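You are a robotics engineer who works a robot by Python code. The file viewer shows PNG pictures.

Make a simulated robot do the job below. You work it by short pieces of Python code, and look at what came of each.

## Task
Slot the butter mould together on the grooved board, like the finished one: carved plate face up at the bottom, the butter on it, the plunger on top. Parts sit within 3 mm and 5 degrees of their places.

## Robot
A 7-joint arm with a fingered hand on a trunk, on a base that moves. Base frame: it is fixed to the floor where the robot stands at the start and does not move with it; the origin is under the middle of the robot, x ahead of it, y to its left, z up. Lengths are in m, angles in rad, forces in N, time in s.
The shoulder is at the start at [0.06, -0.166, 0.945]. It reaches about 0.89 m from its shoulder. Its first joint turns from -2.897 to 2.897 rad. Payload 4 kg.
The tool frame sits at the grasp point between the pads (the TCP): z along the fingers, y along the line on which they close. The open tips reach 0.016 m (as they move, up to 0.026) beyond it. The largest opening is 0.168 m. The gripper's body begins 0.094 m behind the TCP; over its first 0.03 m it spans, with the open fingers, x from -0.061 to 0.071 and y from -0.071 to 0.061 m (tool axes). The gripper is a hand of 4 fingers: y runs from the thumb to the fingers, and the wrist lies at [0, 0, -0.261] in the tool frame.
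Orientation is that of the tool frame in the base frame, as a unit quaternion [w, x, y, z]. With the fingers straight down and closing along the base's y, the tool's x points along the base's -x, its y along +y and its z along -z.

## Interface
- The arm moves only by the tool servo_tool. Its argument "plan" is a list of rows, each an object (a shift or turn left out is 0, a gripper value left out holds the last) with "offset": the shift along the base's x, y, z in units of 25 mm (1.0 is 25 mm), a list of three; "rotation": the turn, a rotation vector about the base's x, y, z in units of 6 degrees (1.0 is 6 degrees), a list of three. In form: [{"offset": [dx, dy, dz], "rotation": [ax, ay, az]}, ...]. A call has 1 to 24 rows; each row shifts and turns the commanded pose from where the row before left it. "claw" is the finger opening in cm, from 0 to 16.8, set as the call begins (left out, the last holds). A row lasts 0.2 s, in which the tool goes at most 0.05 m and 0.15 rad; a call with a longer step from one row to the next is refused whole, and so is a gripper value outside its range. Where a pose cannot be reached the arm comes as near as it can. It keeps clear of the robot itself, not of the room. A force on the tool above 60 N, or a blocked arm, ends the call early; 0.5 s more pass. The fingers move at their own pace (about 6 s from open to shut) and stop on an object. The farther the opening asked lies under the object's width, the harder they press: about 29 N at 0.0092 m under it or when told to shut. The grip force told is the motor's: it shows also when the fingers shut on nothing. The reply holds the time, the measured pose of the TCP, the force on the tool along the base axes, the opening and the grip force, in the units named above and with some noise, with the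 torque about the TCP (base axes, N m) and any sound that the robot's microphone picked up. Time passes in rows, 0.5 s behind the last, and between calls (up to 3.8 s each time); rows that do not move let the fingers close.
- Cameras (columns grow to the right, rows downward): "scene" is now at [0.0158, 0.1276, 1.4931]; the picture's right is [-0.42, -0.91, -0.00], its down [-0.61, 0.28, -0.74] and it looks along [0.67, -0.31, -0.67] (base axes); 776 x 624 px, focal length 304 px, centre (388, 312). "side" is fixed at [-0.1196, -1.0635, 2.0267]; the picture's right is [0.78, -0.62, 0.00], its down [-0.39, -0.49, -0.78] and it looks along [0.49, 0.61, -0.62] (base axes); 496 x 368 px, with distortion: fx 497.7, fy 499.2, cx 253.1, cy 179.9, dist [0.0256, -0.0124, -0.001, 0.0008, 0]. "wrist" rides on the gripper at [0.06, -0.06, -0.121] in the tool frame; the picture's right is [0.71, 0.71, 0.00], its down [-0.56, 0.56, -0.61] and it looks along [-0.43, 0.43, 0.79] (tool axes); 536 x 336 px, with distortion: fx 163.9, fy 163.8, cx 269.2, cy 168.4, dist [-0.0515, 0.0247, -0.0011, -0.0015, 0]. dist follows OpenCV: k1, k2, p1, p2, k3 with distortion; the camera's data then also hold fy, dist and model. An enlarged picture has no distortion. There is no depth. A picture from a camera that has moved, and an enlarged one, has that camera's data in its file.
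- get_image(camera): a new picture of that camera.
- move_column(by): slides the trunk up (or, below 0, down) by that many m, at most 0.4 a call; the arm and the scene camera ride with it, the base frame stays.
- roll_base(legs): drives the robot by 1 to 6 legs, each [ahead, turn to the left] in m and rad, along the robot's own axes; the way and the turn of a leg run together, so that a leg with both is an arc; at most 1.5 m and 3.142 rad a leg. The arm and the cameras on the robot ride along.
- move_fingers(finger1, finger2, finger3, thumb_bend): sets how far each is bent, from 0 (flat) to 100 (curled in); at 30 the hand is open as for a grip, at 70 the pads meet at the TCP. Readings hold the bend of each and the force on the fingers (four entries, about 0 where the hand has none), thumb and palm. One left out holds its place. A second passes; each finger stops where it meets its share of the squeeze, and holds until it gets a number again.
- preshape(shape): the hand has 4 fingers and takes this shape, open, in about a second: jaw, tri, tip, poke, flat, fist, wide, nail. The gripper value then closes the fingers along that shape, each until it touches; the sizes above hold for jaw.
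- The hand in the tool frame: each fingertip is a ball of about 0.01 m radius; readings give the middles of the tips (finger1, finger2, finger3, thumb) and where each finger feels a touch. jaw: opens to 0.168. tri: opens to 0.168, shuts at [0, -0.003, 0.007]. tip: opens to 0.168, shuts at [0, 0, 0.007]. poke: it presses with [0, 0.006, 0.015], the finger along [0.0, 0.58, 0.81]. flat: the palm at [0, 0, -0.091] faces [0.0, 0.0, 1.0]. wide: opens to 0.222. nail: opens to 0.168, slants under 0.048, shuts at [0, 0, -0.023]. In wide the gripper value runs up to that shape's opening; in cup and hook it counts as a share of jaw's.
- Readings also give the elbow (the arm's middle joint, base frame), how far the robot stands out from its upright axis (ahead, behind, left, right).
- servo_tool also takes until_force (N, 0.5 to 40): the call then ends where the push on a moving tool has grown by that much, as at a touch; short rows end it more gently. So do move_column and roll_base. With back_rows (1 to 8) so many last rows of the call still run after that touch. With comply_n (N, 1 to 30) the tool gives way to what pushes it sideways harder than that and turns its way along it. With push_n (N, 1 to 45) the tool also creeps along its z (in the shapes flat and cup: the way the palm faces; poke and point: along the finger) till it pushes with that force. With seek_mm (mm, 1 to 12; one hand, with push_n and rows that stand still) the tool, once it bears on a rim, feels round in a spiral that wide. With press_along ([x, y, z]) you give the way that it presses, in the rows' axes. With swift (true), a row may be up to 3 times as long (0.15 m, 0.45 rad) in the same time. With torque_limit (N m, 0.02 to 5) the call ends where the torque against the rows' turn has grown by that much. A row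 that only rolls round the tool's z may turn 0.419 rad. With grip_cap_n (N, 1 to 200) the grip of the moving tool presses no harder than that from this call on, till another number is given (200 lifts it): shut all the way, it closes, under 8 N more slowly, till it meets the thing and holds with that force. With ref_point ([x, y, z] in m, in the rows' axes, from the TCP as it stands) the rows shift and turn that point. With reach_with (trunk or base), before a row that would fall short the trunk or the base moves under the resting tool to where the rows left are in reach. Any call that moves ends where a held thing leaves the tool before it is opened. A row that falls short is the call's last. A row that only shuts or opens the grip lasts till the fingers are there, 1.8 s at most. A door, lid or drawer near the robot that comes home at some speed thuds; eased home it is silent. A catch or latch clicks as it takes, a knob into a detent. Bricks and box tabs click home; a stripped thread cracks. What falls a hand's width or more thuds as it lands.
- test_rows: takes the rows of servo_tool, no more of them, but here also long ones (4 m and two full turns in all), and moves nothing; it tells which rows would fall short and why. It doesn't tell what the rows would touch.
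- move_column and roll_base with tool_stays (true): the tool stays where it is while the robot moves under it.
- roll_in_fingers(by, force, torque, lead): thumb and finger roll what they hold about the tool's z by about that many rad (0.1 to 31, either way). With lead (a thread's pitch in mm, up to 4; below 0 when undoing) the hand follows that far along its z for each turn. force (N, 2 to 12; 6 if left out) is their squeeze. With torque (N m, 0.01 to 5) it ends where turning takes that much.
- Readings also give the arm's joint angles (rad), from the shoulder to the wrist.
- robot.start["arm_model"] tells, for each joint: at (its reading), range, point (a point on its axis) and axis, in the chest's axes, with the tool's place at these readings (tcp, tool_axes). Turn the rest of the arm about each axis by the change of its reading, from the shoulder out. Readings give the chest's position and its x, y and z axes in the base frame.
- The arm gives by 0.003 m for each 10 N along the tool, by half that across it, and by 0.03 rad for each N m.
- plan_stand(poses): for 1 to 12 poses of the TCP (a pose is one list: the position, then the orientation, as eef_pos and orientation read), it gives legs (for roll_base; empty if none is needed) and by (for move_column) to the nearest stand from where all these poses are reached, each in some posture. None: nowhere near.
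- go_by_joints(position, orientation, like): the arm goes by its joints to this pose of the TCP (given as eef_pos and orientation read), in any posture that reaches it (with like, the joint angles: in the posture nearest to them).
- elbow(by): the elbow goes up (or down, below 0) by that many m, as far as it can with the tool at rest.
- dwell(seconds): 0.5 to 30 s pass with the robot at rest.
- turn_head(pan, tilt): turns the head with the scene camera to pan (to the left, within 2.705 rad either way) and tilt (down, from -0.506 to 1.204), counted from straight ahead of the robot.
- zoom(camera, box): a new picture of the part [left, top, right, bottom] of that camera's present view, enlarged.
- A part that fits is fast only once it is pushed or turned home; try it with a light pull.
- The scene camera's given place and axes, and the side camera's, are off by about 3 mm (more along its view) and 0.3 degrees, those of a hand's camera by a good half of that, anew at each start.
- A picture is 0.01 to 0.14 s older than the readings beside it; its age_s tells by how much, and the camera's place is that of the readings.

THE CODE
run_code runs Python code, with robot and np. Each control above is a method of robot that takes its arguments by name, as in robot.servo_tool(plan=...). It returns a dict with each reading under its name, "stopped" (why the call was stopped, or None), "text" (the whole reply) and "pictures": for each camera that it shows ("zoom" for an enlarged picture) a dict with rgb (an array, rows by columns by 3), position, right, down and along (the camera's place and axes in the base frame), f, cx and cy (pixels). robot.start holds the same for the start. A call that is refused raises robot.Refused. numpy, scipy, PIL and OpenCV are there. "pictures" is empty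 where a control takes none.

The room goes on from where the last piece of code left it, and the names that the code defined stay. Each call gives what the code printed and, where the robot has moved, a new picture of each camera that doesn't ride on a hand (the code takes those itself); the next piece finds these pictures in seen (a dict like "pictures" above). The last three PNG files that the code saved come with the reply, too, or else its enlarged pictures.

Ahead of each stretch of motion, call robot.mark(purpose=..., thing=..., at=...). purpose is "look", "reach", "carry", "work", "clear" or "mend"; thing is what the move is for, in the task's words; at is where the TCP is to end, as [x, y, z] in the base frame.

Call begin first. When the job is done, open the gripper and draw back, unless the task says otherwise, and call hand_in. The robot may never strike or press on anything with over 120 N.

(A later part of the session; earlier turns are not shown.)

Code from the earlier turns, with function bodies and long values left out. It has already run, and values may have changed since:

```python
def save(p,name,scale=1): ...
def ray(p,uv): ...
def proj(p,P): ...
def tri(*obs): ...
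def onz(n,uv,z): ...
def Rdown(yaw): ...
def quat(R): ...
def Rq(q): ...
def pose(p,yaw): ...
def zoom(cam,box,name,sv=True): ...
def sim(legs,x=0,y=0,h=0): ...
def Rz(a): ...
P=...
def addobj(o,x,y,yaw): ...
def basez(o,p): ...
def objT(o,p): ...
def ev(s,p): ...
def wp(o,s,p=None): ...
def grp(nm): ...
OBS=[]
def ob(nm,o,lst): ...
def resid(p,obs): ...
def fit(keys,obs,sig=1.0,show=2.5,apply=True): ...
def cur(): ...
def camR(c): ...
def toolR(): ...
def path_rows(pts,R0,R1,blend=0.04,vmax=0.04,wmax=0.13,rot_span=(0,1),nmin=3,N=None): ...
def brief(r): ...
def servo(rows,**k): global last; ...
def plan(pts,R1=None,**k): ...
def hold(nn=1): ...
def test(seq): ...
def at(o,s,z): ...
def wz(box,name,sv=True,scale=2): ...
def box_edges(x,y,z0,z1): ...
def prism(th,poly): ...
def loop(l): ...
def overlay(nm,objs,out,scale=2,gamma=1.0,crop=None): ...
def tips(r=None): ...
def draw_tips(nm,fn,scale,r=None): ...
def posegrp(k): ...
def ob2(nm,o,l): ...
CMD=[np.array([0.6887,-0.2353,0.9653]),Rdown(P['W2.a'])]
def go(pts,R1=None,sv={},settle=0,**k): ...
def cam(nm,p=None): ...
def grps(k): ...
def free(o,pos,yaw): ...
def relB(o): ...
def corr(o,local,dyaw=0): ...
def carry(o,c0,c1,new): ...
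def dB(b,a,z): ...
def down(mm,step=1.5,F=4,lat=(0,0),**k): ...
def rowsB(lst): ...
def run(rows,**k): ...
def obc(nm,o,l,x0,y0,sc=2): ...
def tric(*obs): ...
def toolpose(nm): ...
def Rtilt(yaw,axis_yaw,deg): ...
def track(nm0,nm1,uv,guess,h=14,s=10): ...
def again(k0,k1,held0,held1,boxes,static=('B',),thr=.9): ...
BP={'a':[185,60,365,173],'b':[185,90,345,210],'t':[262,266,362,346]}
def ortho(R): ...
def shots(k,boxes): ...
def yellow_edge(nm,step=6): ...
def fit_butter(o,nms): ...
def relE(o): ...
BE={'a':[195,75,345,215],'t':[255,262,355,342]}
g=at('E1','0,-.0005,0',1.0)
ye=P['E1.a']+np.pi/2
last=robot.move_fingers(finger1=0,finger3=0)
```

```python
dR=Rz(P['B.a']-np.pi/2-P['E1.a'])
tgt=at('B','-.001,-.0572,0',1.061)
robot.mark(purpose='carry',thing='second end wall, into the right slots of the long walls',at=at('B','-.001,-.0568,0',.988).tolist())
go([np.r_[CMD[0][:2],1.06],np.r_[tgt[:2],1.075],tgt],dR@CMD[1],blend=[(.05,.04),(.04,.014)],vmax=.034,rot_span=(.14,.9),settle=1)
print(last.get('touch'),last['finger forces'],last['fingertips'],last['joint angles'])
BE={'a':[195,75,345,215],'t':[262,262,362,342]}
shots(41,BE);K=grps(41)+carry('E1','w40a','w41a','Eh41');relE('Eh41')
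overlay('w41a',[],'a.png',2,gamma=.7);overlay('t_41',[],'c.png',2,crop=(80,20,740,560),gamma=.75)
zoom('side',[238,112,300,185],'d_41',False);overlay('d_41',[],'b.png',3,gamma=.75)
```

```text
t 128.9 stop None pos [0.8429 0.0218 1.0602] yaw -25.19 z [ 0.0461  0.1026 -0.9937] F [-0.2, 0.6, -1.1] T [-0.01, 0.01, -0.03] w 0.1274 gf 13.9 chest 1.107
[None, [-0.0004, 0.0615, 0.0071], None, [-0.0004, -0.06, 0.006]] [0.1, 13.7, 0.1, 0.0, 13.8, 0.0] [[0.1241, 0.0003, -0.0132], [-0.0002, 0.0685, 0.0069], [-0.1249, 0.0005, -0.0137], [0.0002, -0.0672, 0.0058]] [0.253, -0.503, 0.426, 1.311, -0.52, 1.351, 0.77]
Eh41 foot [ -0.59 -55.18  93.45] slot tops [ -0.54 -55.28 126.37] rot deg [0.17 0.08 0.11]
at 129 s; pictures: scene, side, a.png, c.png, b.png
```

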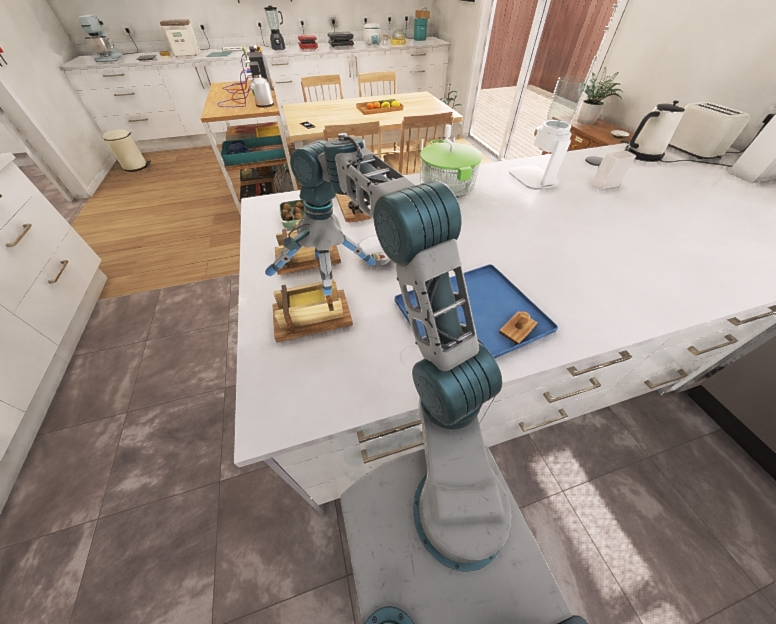

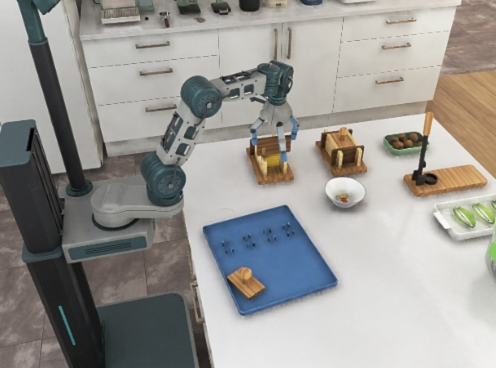

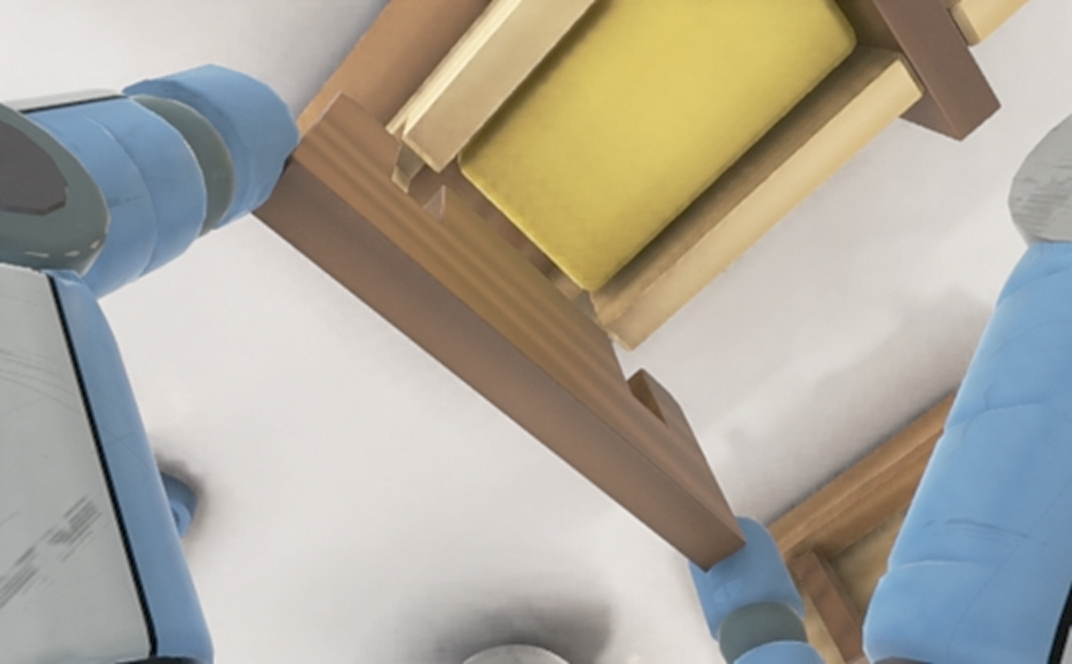

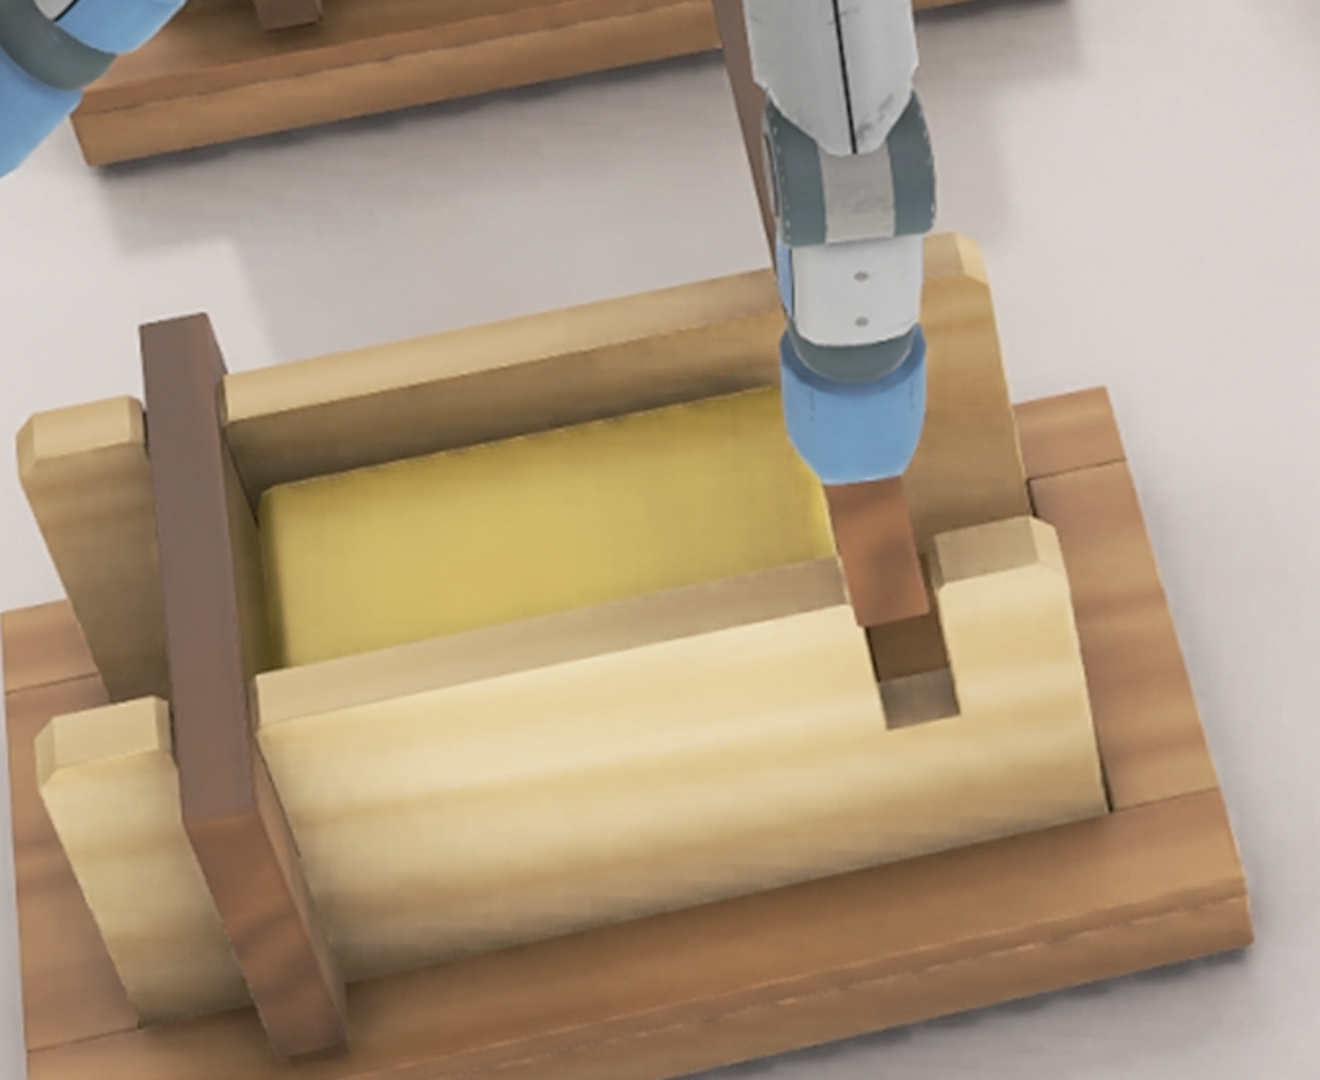

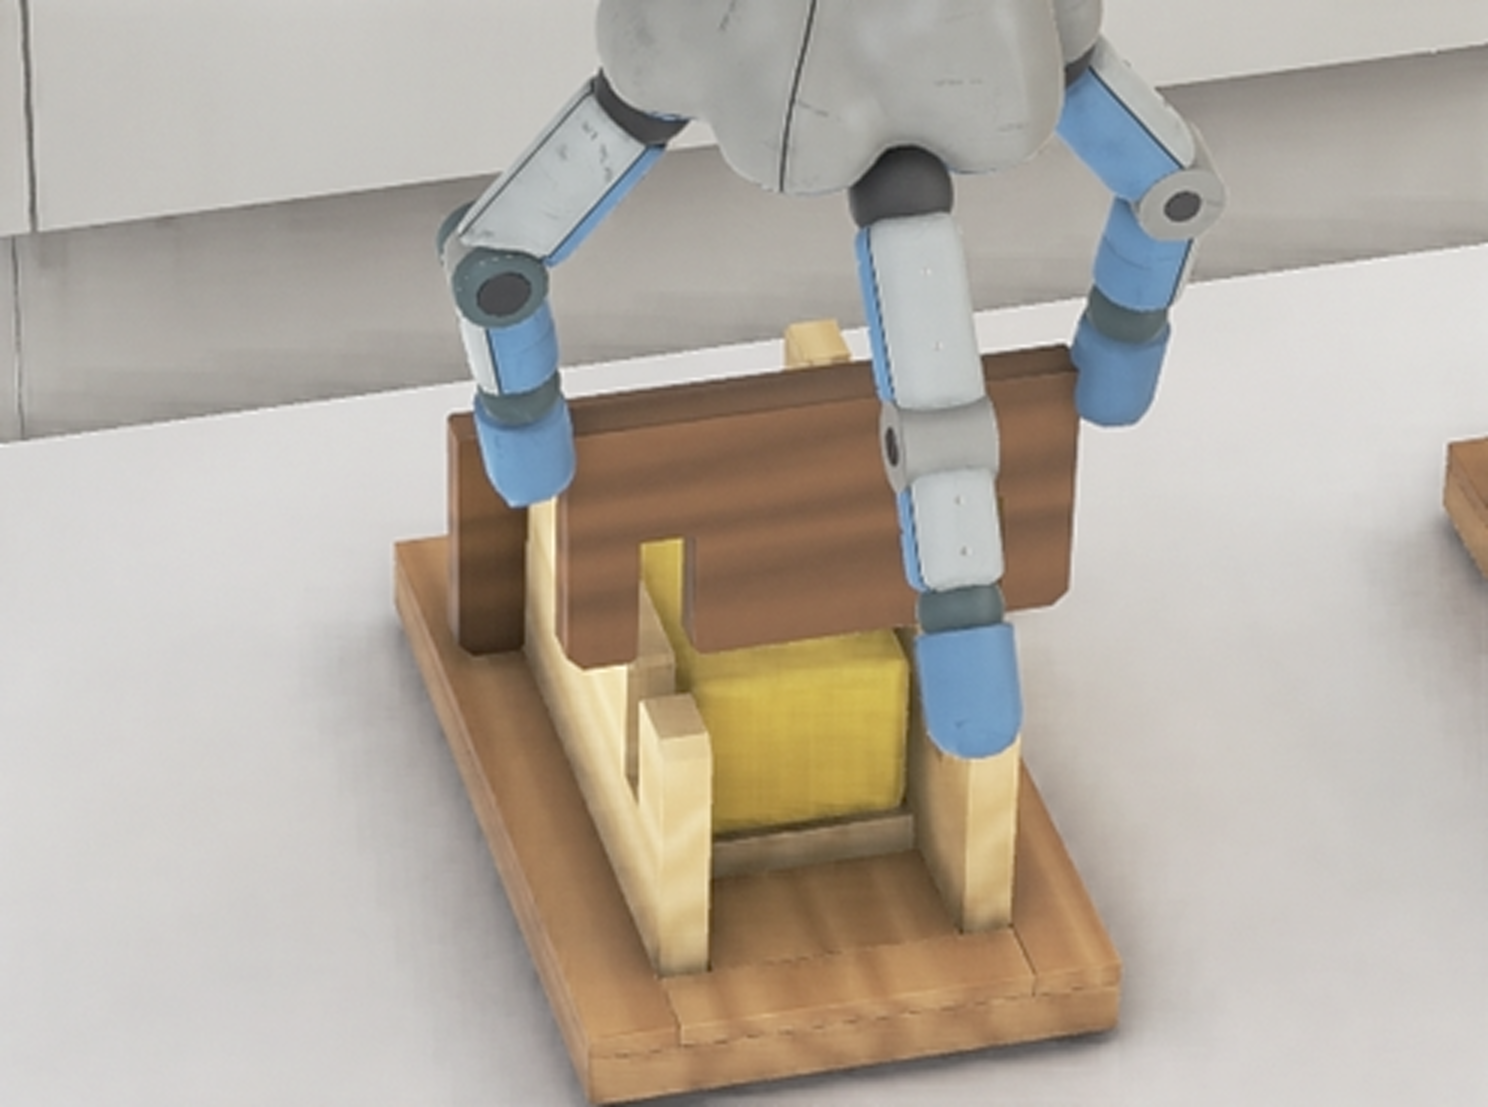

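```python
n0=len(OBS)
ob2('w41a','Eh41',[('ET,-EL,EH',250,211),('-ET,-EL,EH',290,155),('ET,EL,EH',706,573),('-ET,EL,EH',747,545),('-ET,-EL,EC',339,90),('-ET,-E2,EZ',391,177),('-ET,-E1,EZ',442,222),('-ET,-E1,ED',445,184),('-ET,E2,EZ',668,427),('-ET,E1,EZ',633,396),('-ET,E2,ED',642,367)])
ob2('w41a','Wf',[('WT,-S1+C,WH',631,351),('WT,S1-C,WH',922,95)]);ob2('w41a','Wn',[('WT,-S1+C,WH',439,173)])
ob2('w41a','El',[('ET,EL,EH',961,142),('-ET,EL,EH',1003,105)])
obc('d_41','Eh41',[('ET,-E2,EZ',640,544),('ET,-E1,EZ',695,537),('ET,EL,EH',1080,370),('-ET,EL,EH',1068,343),('ET,EL,EC',1070,589),('ET,-EL,EC',569,658)],0,0,3)
obc('t_41','Eh41',[('-ET,-EL,EC',859,627),('ET,-EL,EC',930,612)],80,20)
obc('t_41','Wn',[('-WT,-S1,SZ',888,730),('-WT,-S2,SZ',961,714)],80,20)
obc('t_41','El',[('-ET,EL,EH',138,326),('ET,EL,EH',207,311)],80,20)
obc('t_41','B',[('BW,-BL,BH',1106,386),('GW,-GL,BH',1029,480),('-GW,-GL,BH',1113,812),('-GW,GL,BH',139,1028),('-BW,-BL,0',1255,942)],80,20)
_=fit(K+['El.x','El.y'],OBS[n0:]);relE('Eh41');relE('El');print(CMD[0],toolpose('w41a')[0])
overlay('t_41',['Eh41'],'c.png',2,crop=(380,0,640,440),gamma=.75)
```

```text
rms 0.74
cp41_0=0.7±0.4; cp41_1=-0.0±0.3; cp41_2=0.9±0.5; cp41_3=0.01±0.09°; cp41_4=0.08±0.11°; cp41_5=-0.02±0.10°; cq41_0=-0.1±0.2; cq41_1=-0.0±0.1; cq41_2=0.2±0.5; Eh41.x=845.2±0.3; Eh41.y=23.6±0.3; Eh41.z=996.3±0.3; Eh41.a=-114.97±0.17°; Eh41.r=-0.25±0.23°; Eh41.p=0.24±0.31°; El.x=892.8±0.4; El.y=123.7±0.3
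Eh41 foot [  0.82 -54.12  93.23] slot tops [  0.96 -54.25 126.15] rot deg [0.24 0.25 0.45]
El foot [ 0.78 56.73 19.6 ] slot tops [ 0.78 56.73 52.52] rot deg [ 0.  0. -0.]
[0.8422 0.0216 1.061 ] [0.8425 0.0227 1.0623]
at 129 s; pictures: c.png
```

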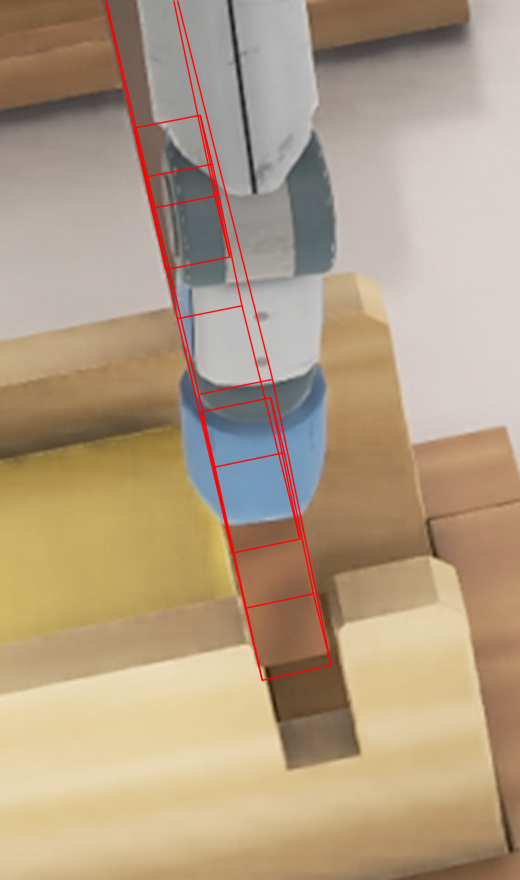

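```python
run(rowsB([((-.1,-.37,-2),(-.05,-.05,-.13))]*3))
again(41,42,'Eh41','Eh42',BE,static=('B','Wn','Wf','El'),thr=.93);relE('Eh42')
overlay('t_42',['Eh42'],'c.png',2,crop=(380,0,640,440),gamma=.75)
```

```text
t 130.0 stop None pos [0.8412 0.0208 1.0546] yaw -25.6 z [ 0.0418  0.0948 -0.9946] F [-0.6, 0.8, -0.4] T [-0.02, 0.01, 0.02] w 0.1274 gf 13.4 chest 1.1048
tracked {('w42a', 'Eh42'): 9, ('w42a', 'Wf'): 1, ('w42a', 'El'): 2, ('t_42', 'Eh42'): 1, ('t_42', 'Wn'): 2, ('t_42', 'El'): 2, ('t_42', 'B'): 5}
rms 0.63
cp42_0=0.2±0.4; cp42_1=-0.0±0.4; cp42_2=-0.0±0.4; cp42_3=0.00±0.09°; cp42_4=0.02±0.09°; cp42_5=0.04±0.10°; cq42_0=-0.1±0.2; cq42_1=-0.1±0.1; cq42_2=0.2±0.5; Eh42.x=843.3±0.5; Eh42.y=23.4±0.3; Eh42.z=990.9±0.6; Eh42.a=-115.53±0.21°; Eh42.r=-0.31±0.34°; Eh42.p=-0.09±0.36°
Eh42 in board frame mm [ -0.86 -55.08  87.81] rot deg [ -0.32   0.17 -90.11]
Eh42 foot [ -0.86 -55.08  87.81] slot tops [ -0.68 -55.02 120.72] rot deg [-0.09  0.31 -0.11]
at 130 s; pictures: scene, side, c.png
```

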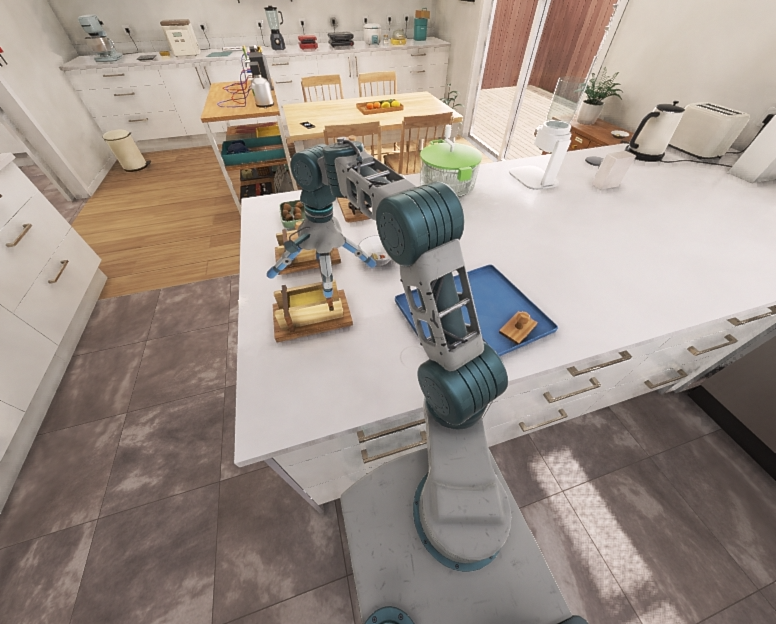

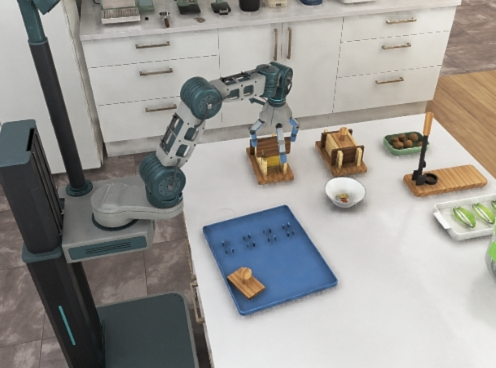

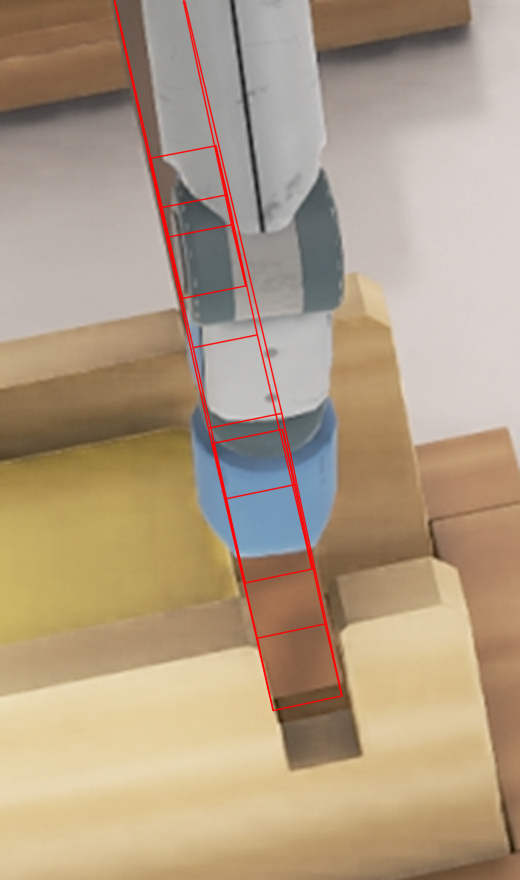

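```python
run(rowsB([((.45,-.4,-1.5),(0,0,0)),((.45,-.4,-3),(0,0,0))]+[((0,0,-4.5),(0,0,0))]*5+[((0,0,-3),(0,0,0)),((0,0,-2),(0,0,0))]),until_force=3)
again(42,43,'Eh42','Eh43',BE,static=('B','Wn','Wf','El'),thr=.93);relE('Eh43')
overlay('w43a',[],'a.png',2,gamma=.7);overlay('t_43',[],'c.png',2,crop=(380,60,700,500),gamma=.75)
zoom('side',[238,112,300,185],'d_43',False);overlay('d_43',[],'b.png',3,gamma=.75,crop=(100,50,400,369))
```

```text
t 132.1 stop None pos [0.8416 0.0204 1.0236] yaw -25.6 z [ 0.0424  0.0975 -0.9943] F [0.4, 0.2, -0.5] T [-0.03, -0.02, 0.02] w 0.1274 gf 14.1 chest 1.1048
tracked {('w43a', 'Eh43'): 4, ('t_43', 'El'): 1, ('t_43', 'B'): 5}
rms 0.96
cp43_0=-0.0±0.5; cp43_1=-0.0±0.5; cp43_2=-0.0±0.5; cp43_3=0.00±0.11°; cp43_4=-0.00±0.11°; cp43_5=-0.00±0.11°; cq43_0=-0.1±0.2; cq43_1=-0.0±0.2; cq43_2=0.1±0.5; Eh43.x=846.7±2.2; Eh43.y=17.7±3.3; Eh43.z=956.2±3.0; Eh43.a=-114.13±1.12°; Eh43.r=3.44±2.83°; Eh43.p=-0.49±1.81°
Eh43 in board frame mm [  4.74 -58.79  53.09] rot deg [  2.34  -3.04 -88.68]
Eh43 foot [  4.74 -58.79  53.09] slot tops [  2.76 -58.56  85.95] rot deg [-0.45 -3.44  1.29]
at 132 s; pictures: scene, side, a.png, c.png, b.png
```

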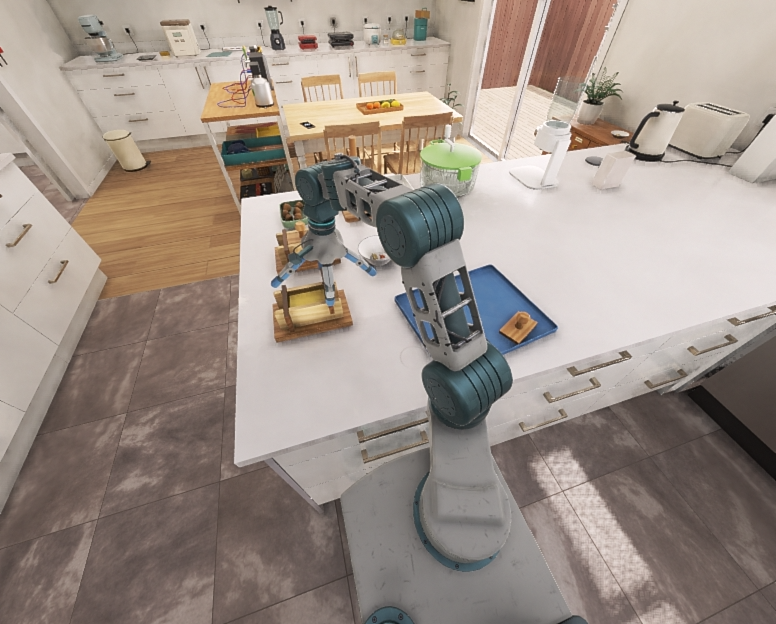

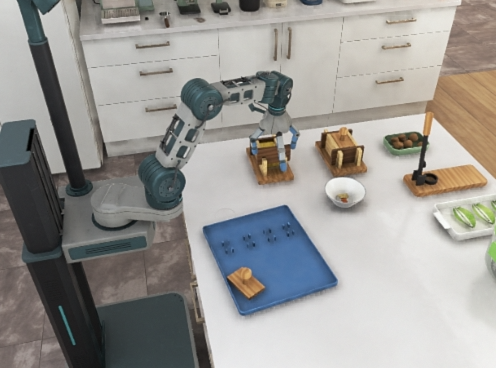

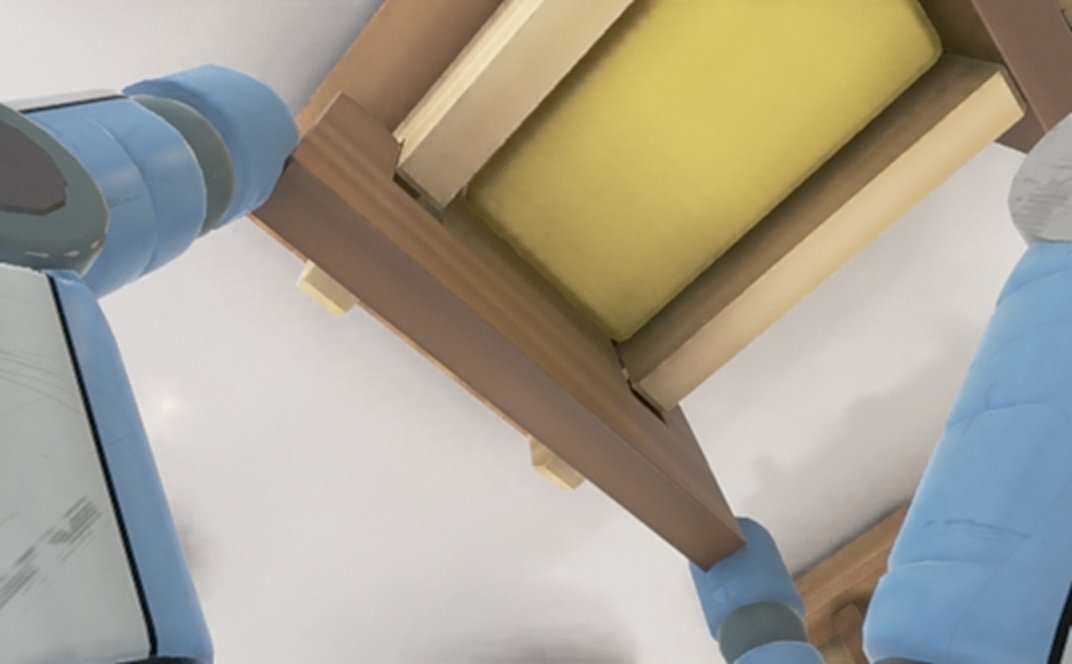

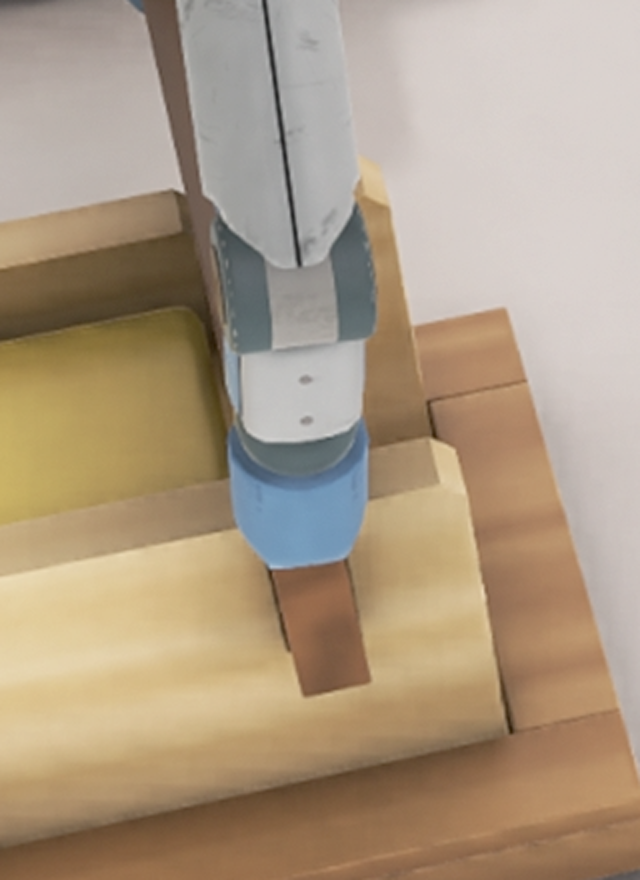

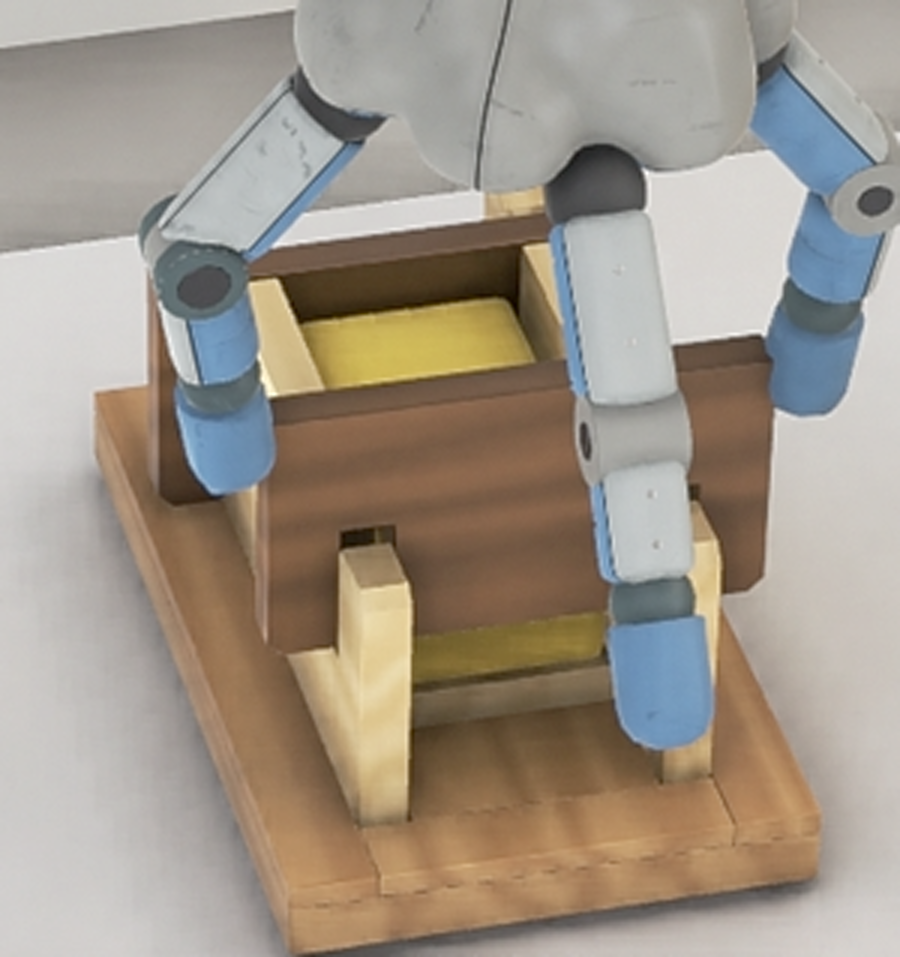

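```python
run(rowsB([((0,0,-2),(0,0,0))]*4+[((0,0,-4),(0,0,0))]*6+[((0,0,-1.5),(0,0,0))]*7),until_force=6)
print(last['finger forces'],last['touch'])
shots(44,BE);free('Er',wp('B','.0004,-.0561,.0196'),P['B.a']-np.pi/2)
overlay('w44a',['Er'],'a.png',2,gamma=.7);overlay('t_44',['Er'],'c.png',2,crop=(60,90,750,600),gamma=.75)
zoom('side',[238,112,300,185],'d_44',False);overlay('d_44',[],'b.png',3,gamma=.75,crop=(100,50,400,369))
```

```text
t 135.9 stop stopped in row 16: the force on the tool changed by as much as was asked; the commanded pose now lies on the row's line, as far along as the tool got pos [0.842  0.0189 0.9866] yaw -25.77 z [ 0.0447  0.0941 -0.9946] F [0.9, -0.5, 2.4] T [0.0, -0.03, -0.01] w 0.1271 gf 14.0 chest 1.1048
[0.0, 14.0, 0.0, 0.0, 14.3, 0.0] [None, [0.0004, 0.0614, 0.0072], None, [0.0002, -0.0603, 0.0063]]
at 136 s; pictures: scene, side, a.png, c.png, b.png
```

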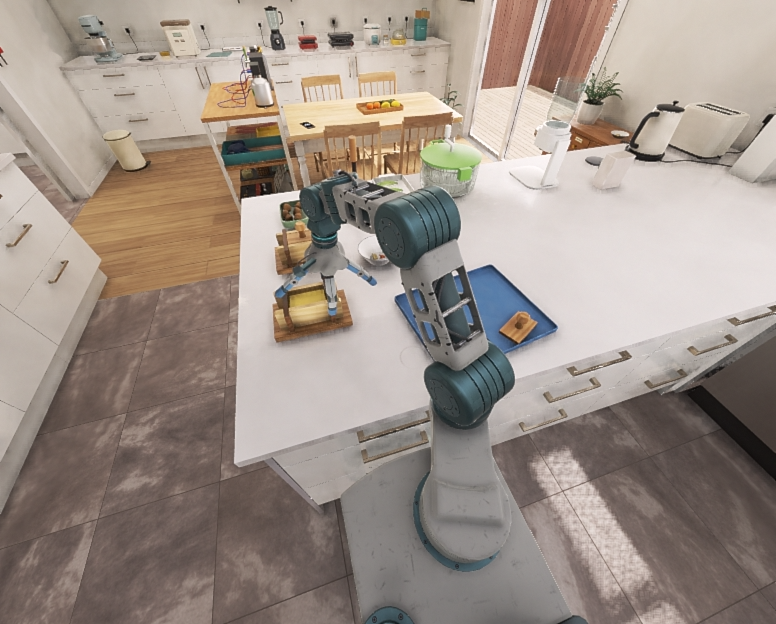

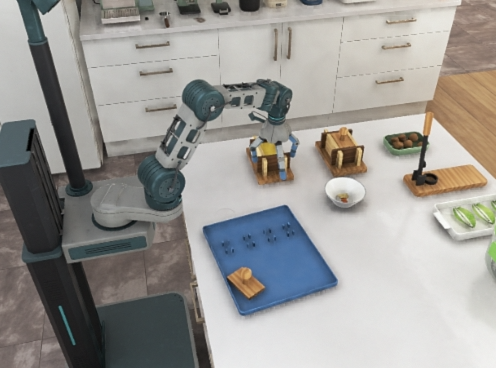

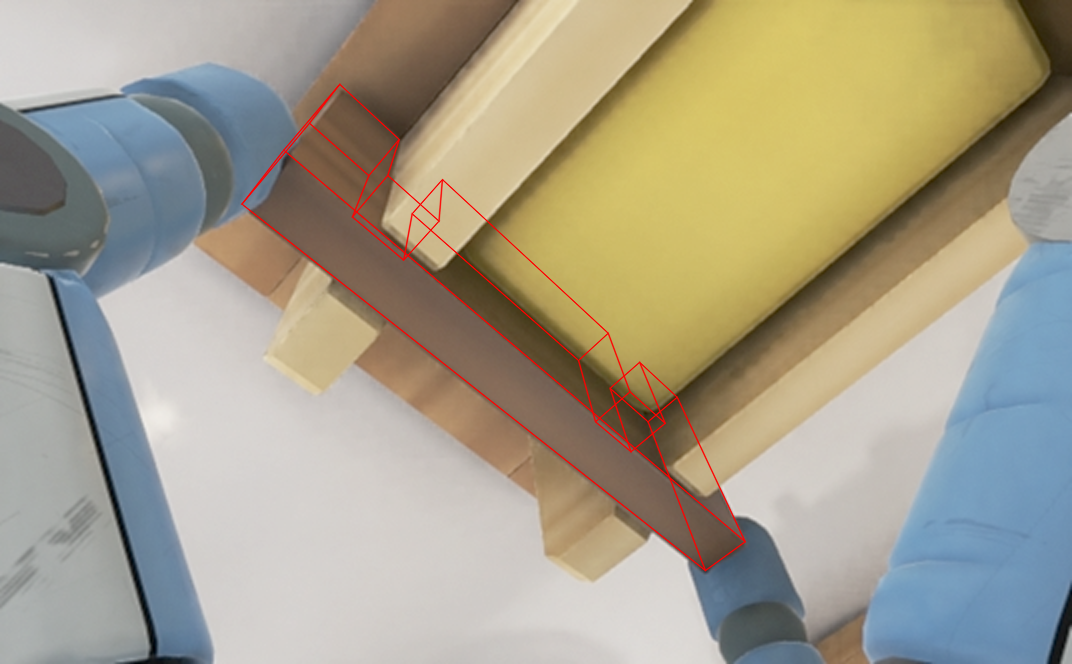

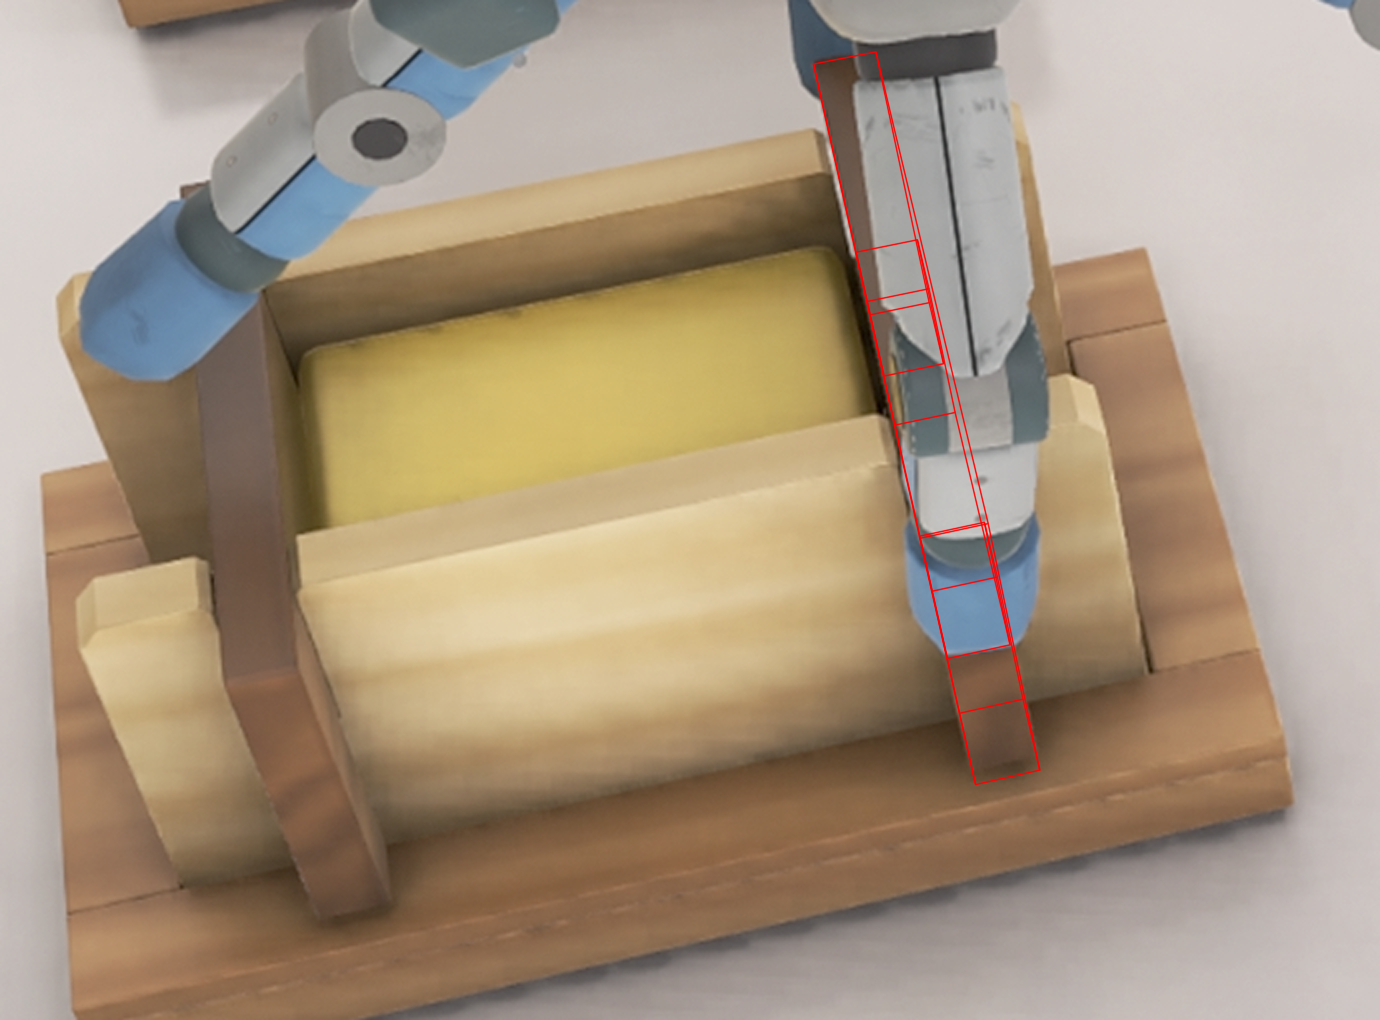

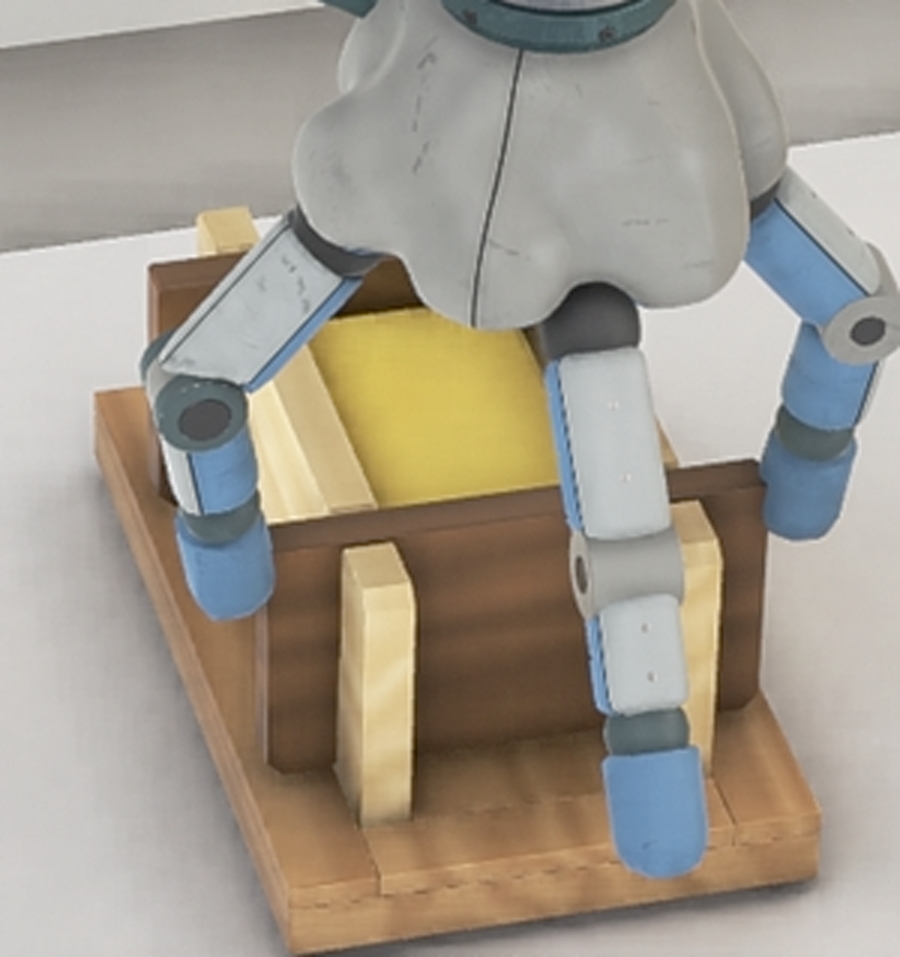

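```python
print('knob top',tric(('t_parts',(563,361)),('s_parts',(456,360))))
robot.mark(purpose='clear',thing='second end wall',at=(CMD[0]+[0,0,.04]).tolist())
run(hold(3)+path_rows([CMD[0],CMD[0]+[0,0,.04]],CMD[1],CMD[1],N=3),claw=14.0)
print(CMD[0])
g=at('Q','-.0005,0,0',.995)
robot.mark(purpose='reach',thing='plunger',at=at('Q','-.0005,0,0',.958).tolist())
last=robot.preshape(shape='jaw')
go([np.r_[CMD[0][:2],1.04],np.r_[g[:2],1.03],g],Rdown(P['Q.a']),blend=[(.013,.05),(.06,.03)],vmax=.042,rot_span=(.03,.88),sv=dict(claw=5.2,grip_cap_n=14))
print(last['fingertips'],CMD[0],last['joint angles'])
wz([170,70,380,220],'w45a',False);overlay('w45a',['Q'],'a.png',2,gamma=.8);print(toolpose('w45a'))
zoom('scene',BP['t'],'t_45',False);overlay('t_45',[],'c.png',2,crop=(70,60,720,600))
```

```text
knob top (array([ 0.4511, -0.323 ,  0.9607]), np.float64(0.00019264783308148837))
t 138.4 stop None pos [0.843  0.0186 1.0271] yaw -25.62 z [ 0.0484  0.0918 -0.9946] F [0.4, 0.3, 0.1] T [-0.02, 0.0, -0.02] w 0.1394 gf 0.1 chest 1.1048
[0.842  0.0196 1.0267]
t 143.0 stop None pos [ 0.4466 -0.3194  0.9963] yaw 1.95 z [-0.0015  0.007  -1.    ] F [0.8, -0.2, -0.4] T [0.0, 0.02, 0.02] w 0.051 gf 0.0 chest 1.1048
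[[0.0345, 0.0001, 0.007], [0.0008, 0.0364, 0.0067], [-0.0366, 0.0001, 0.0061], [0.0001, -0.0346, 0.0065]] [ 0.4476 -0.3215  0.995 ] [1.286, -0.714, 0.178, 1.876, -0.003, 1.094, -1.037]
(array([ 0.4467, -0.318 ,  0.9962]), array([[-0.0329,  0.9995, -0.0014],
       [ 0.9994,  0.0328,  0.0051],
       [ 0.0051, -0.0012, -1.    ]]))
at 143 s; pictures: scene, side, a.png, c.png
```

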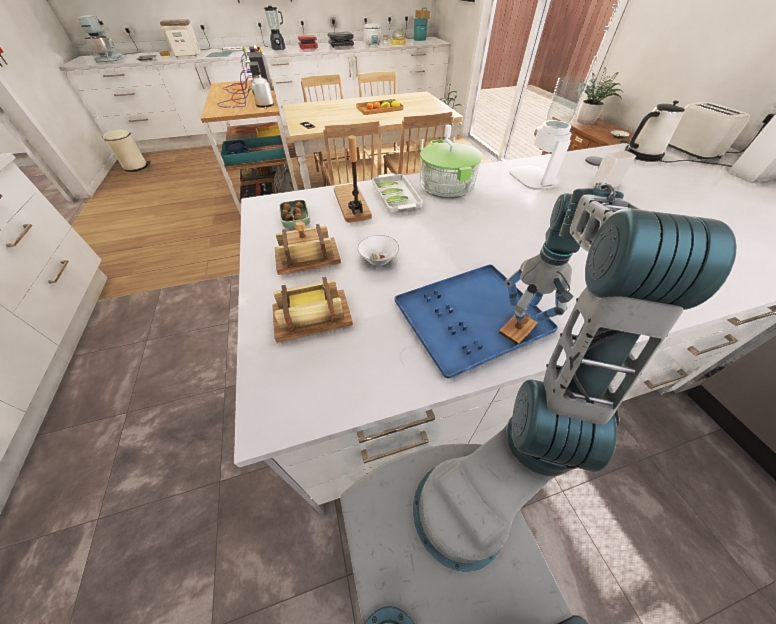

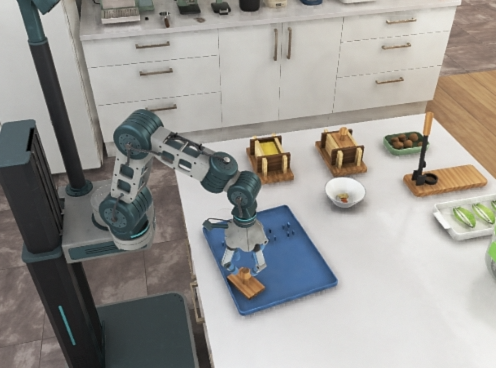

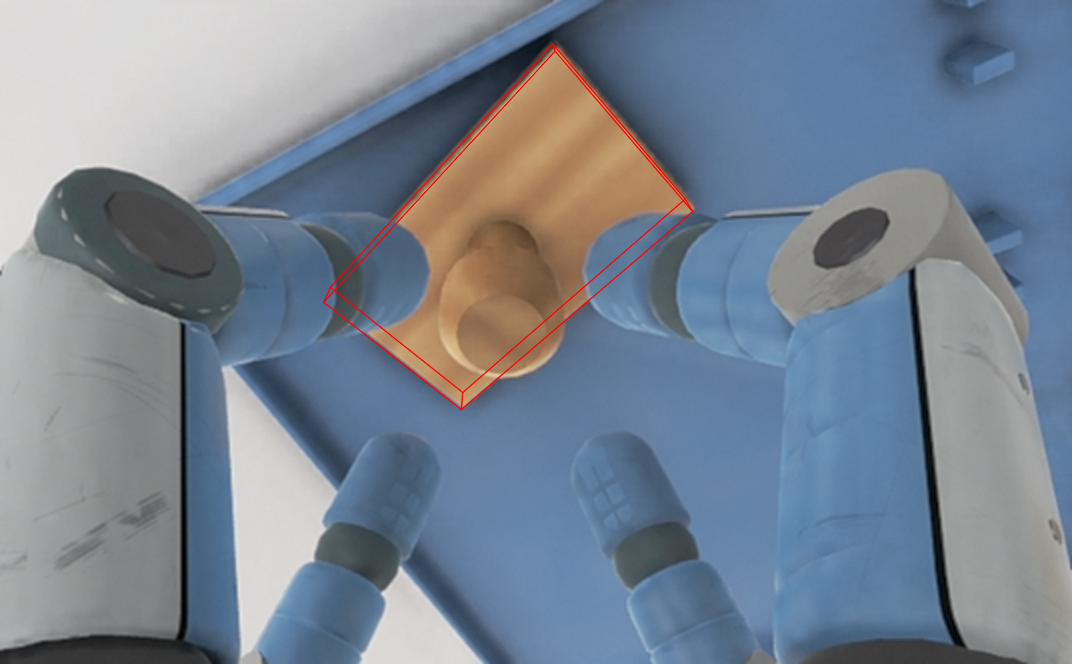

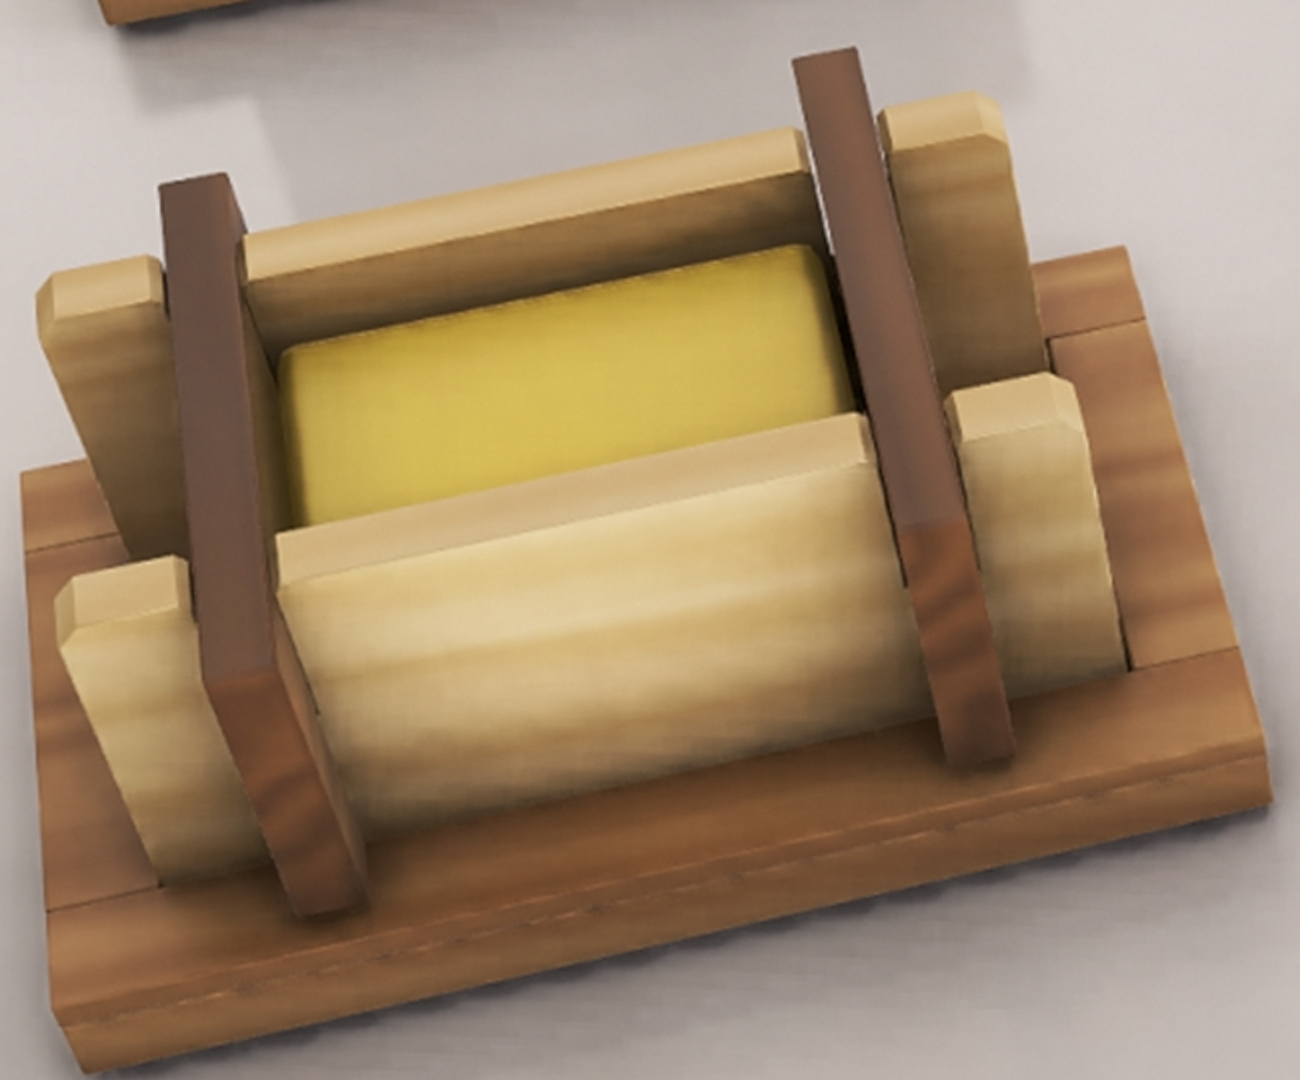

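```python
print('knob top',tric(('t_parts',(563,361)),('s_parts',(456,360)),('w45a',(251,167))))
CMD[0]=np.array([0.4469,-0.3196,0.996])
go([at('Q','-.0003,0,0',.956)],vmax=.015)
run(hold(1),claw=1.5,grip_cap_n=14);print(last.get('touch'),last['finger forces'],last['fingertips'])
wz([170,70,380,220],'w46a',False);overlay('w46a',['Q'],'a.png',2,gamma=.8);print(toolpose('w46a')[0],CMD[0])
zoom('side',[205,225,290,305],'d_46',False);overlay('d_46',[],'b.png',2,gamma=.85)
```

```text
knob top (array([ 0.4497, -0.3215,  0.962 ]), np.float64(0.001218242882993835))
t 144.1 stop None pos [ 0.4478 -0.3232  0.956 ] yaw 1.95 z [-0.0029  0.0028 -1.    ] F [0.0, -0.1, 0.1] T [0.0, 0.01, 0.01] w 0.051 gf 0.0 chest 1.1047
t 145.2 stop None pos [ 0.4477 -0.3232  0.9561] yaw 1.94 z [-0.0015  0.0042 -1.    ] F [0.2, 0.0, 0.3] T [0.01, -0.03, 0.0] w 0.0325 gf 9.2 chest 1.1047
[[0.0152, -0.0004, 0.0045], [-0.0003, 0.0157, 0.0059], [-0.0161, -0.0001, 0.0048], [0.0002, -0.0158, 0.0042]] [8.1, 8.1, 7.3, 0.0, 8.2, 0.0] [[0.0235, -0.0002, 0.0051], [0.0, 0.0232, 0.0059], [-0.0235, 0.0004, 0.0043], [0.0002, -0.0228, 0.0045]]
[ 0.4492 -0.3212  0.9573] [ 0.4478 -0.3215  0.956 ]
at 145 s; pictures: scene, side, a.png, b.png
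```

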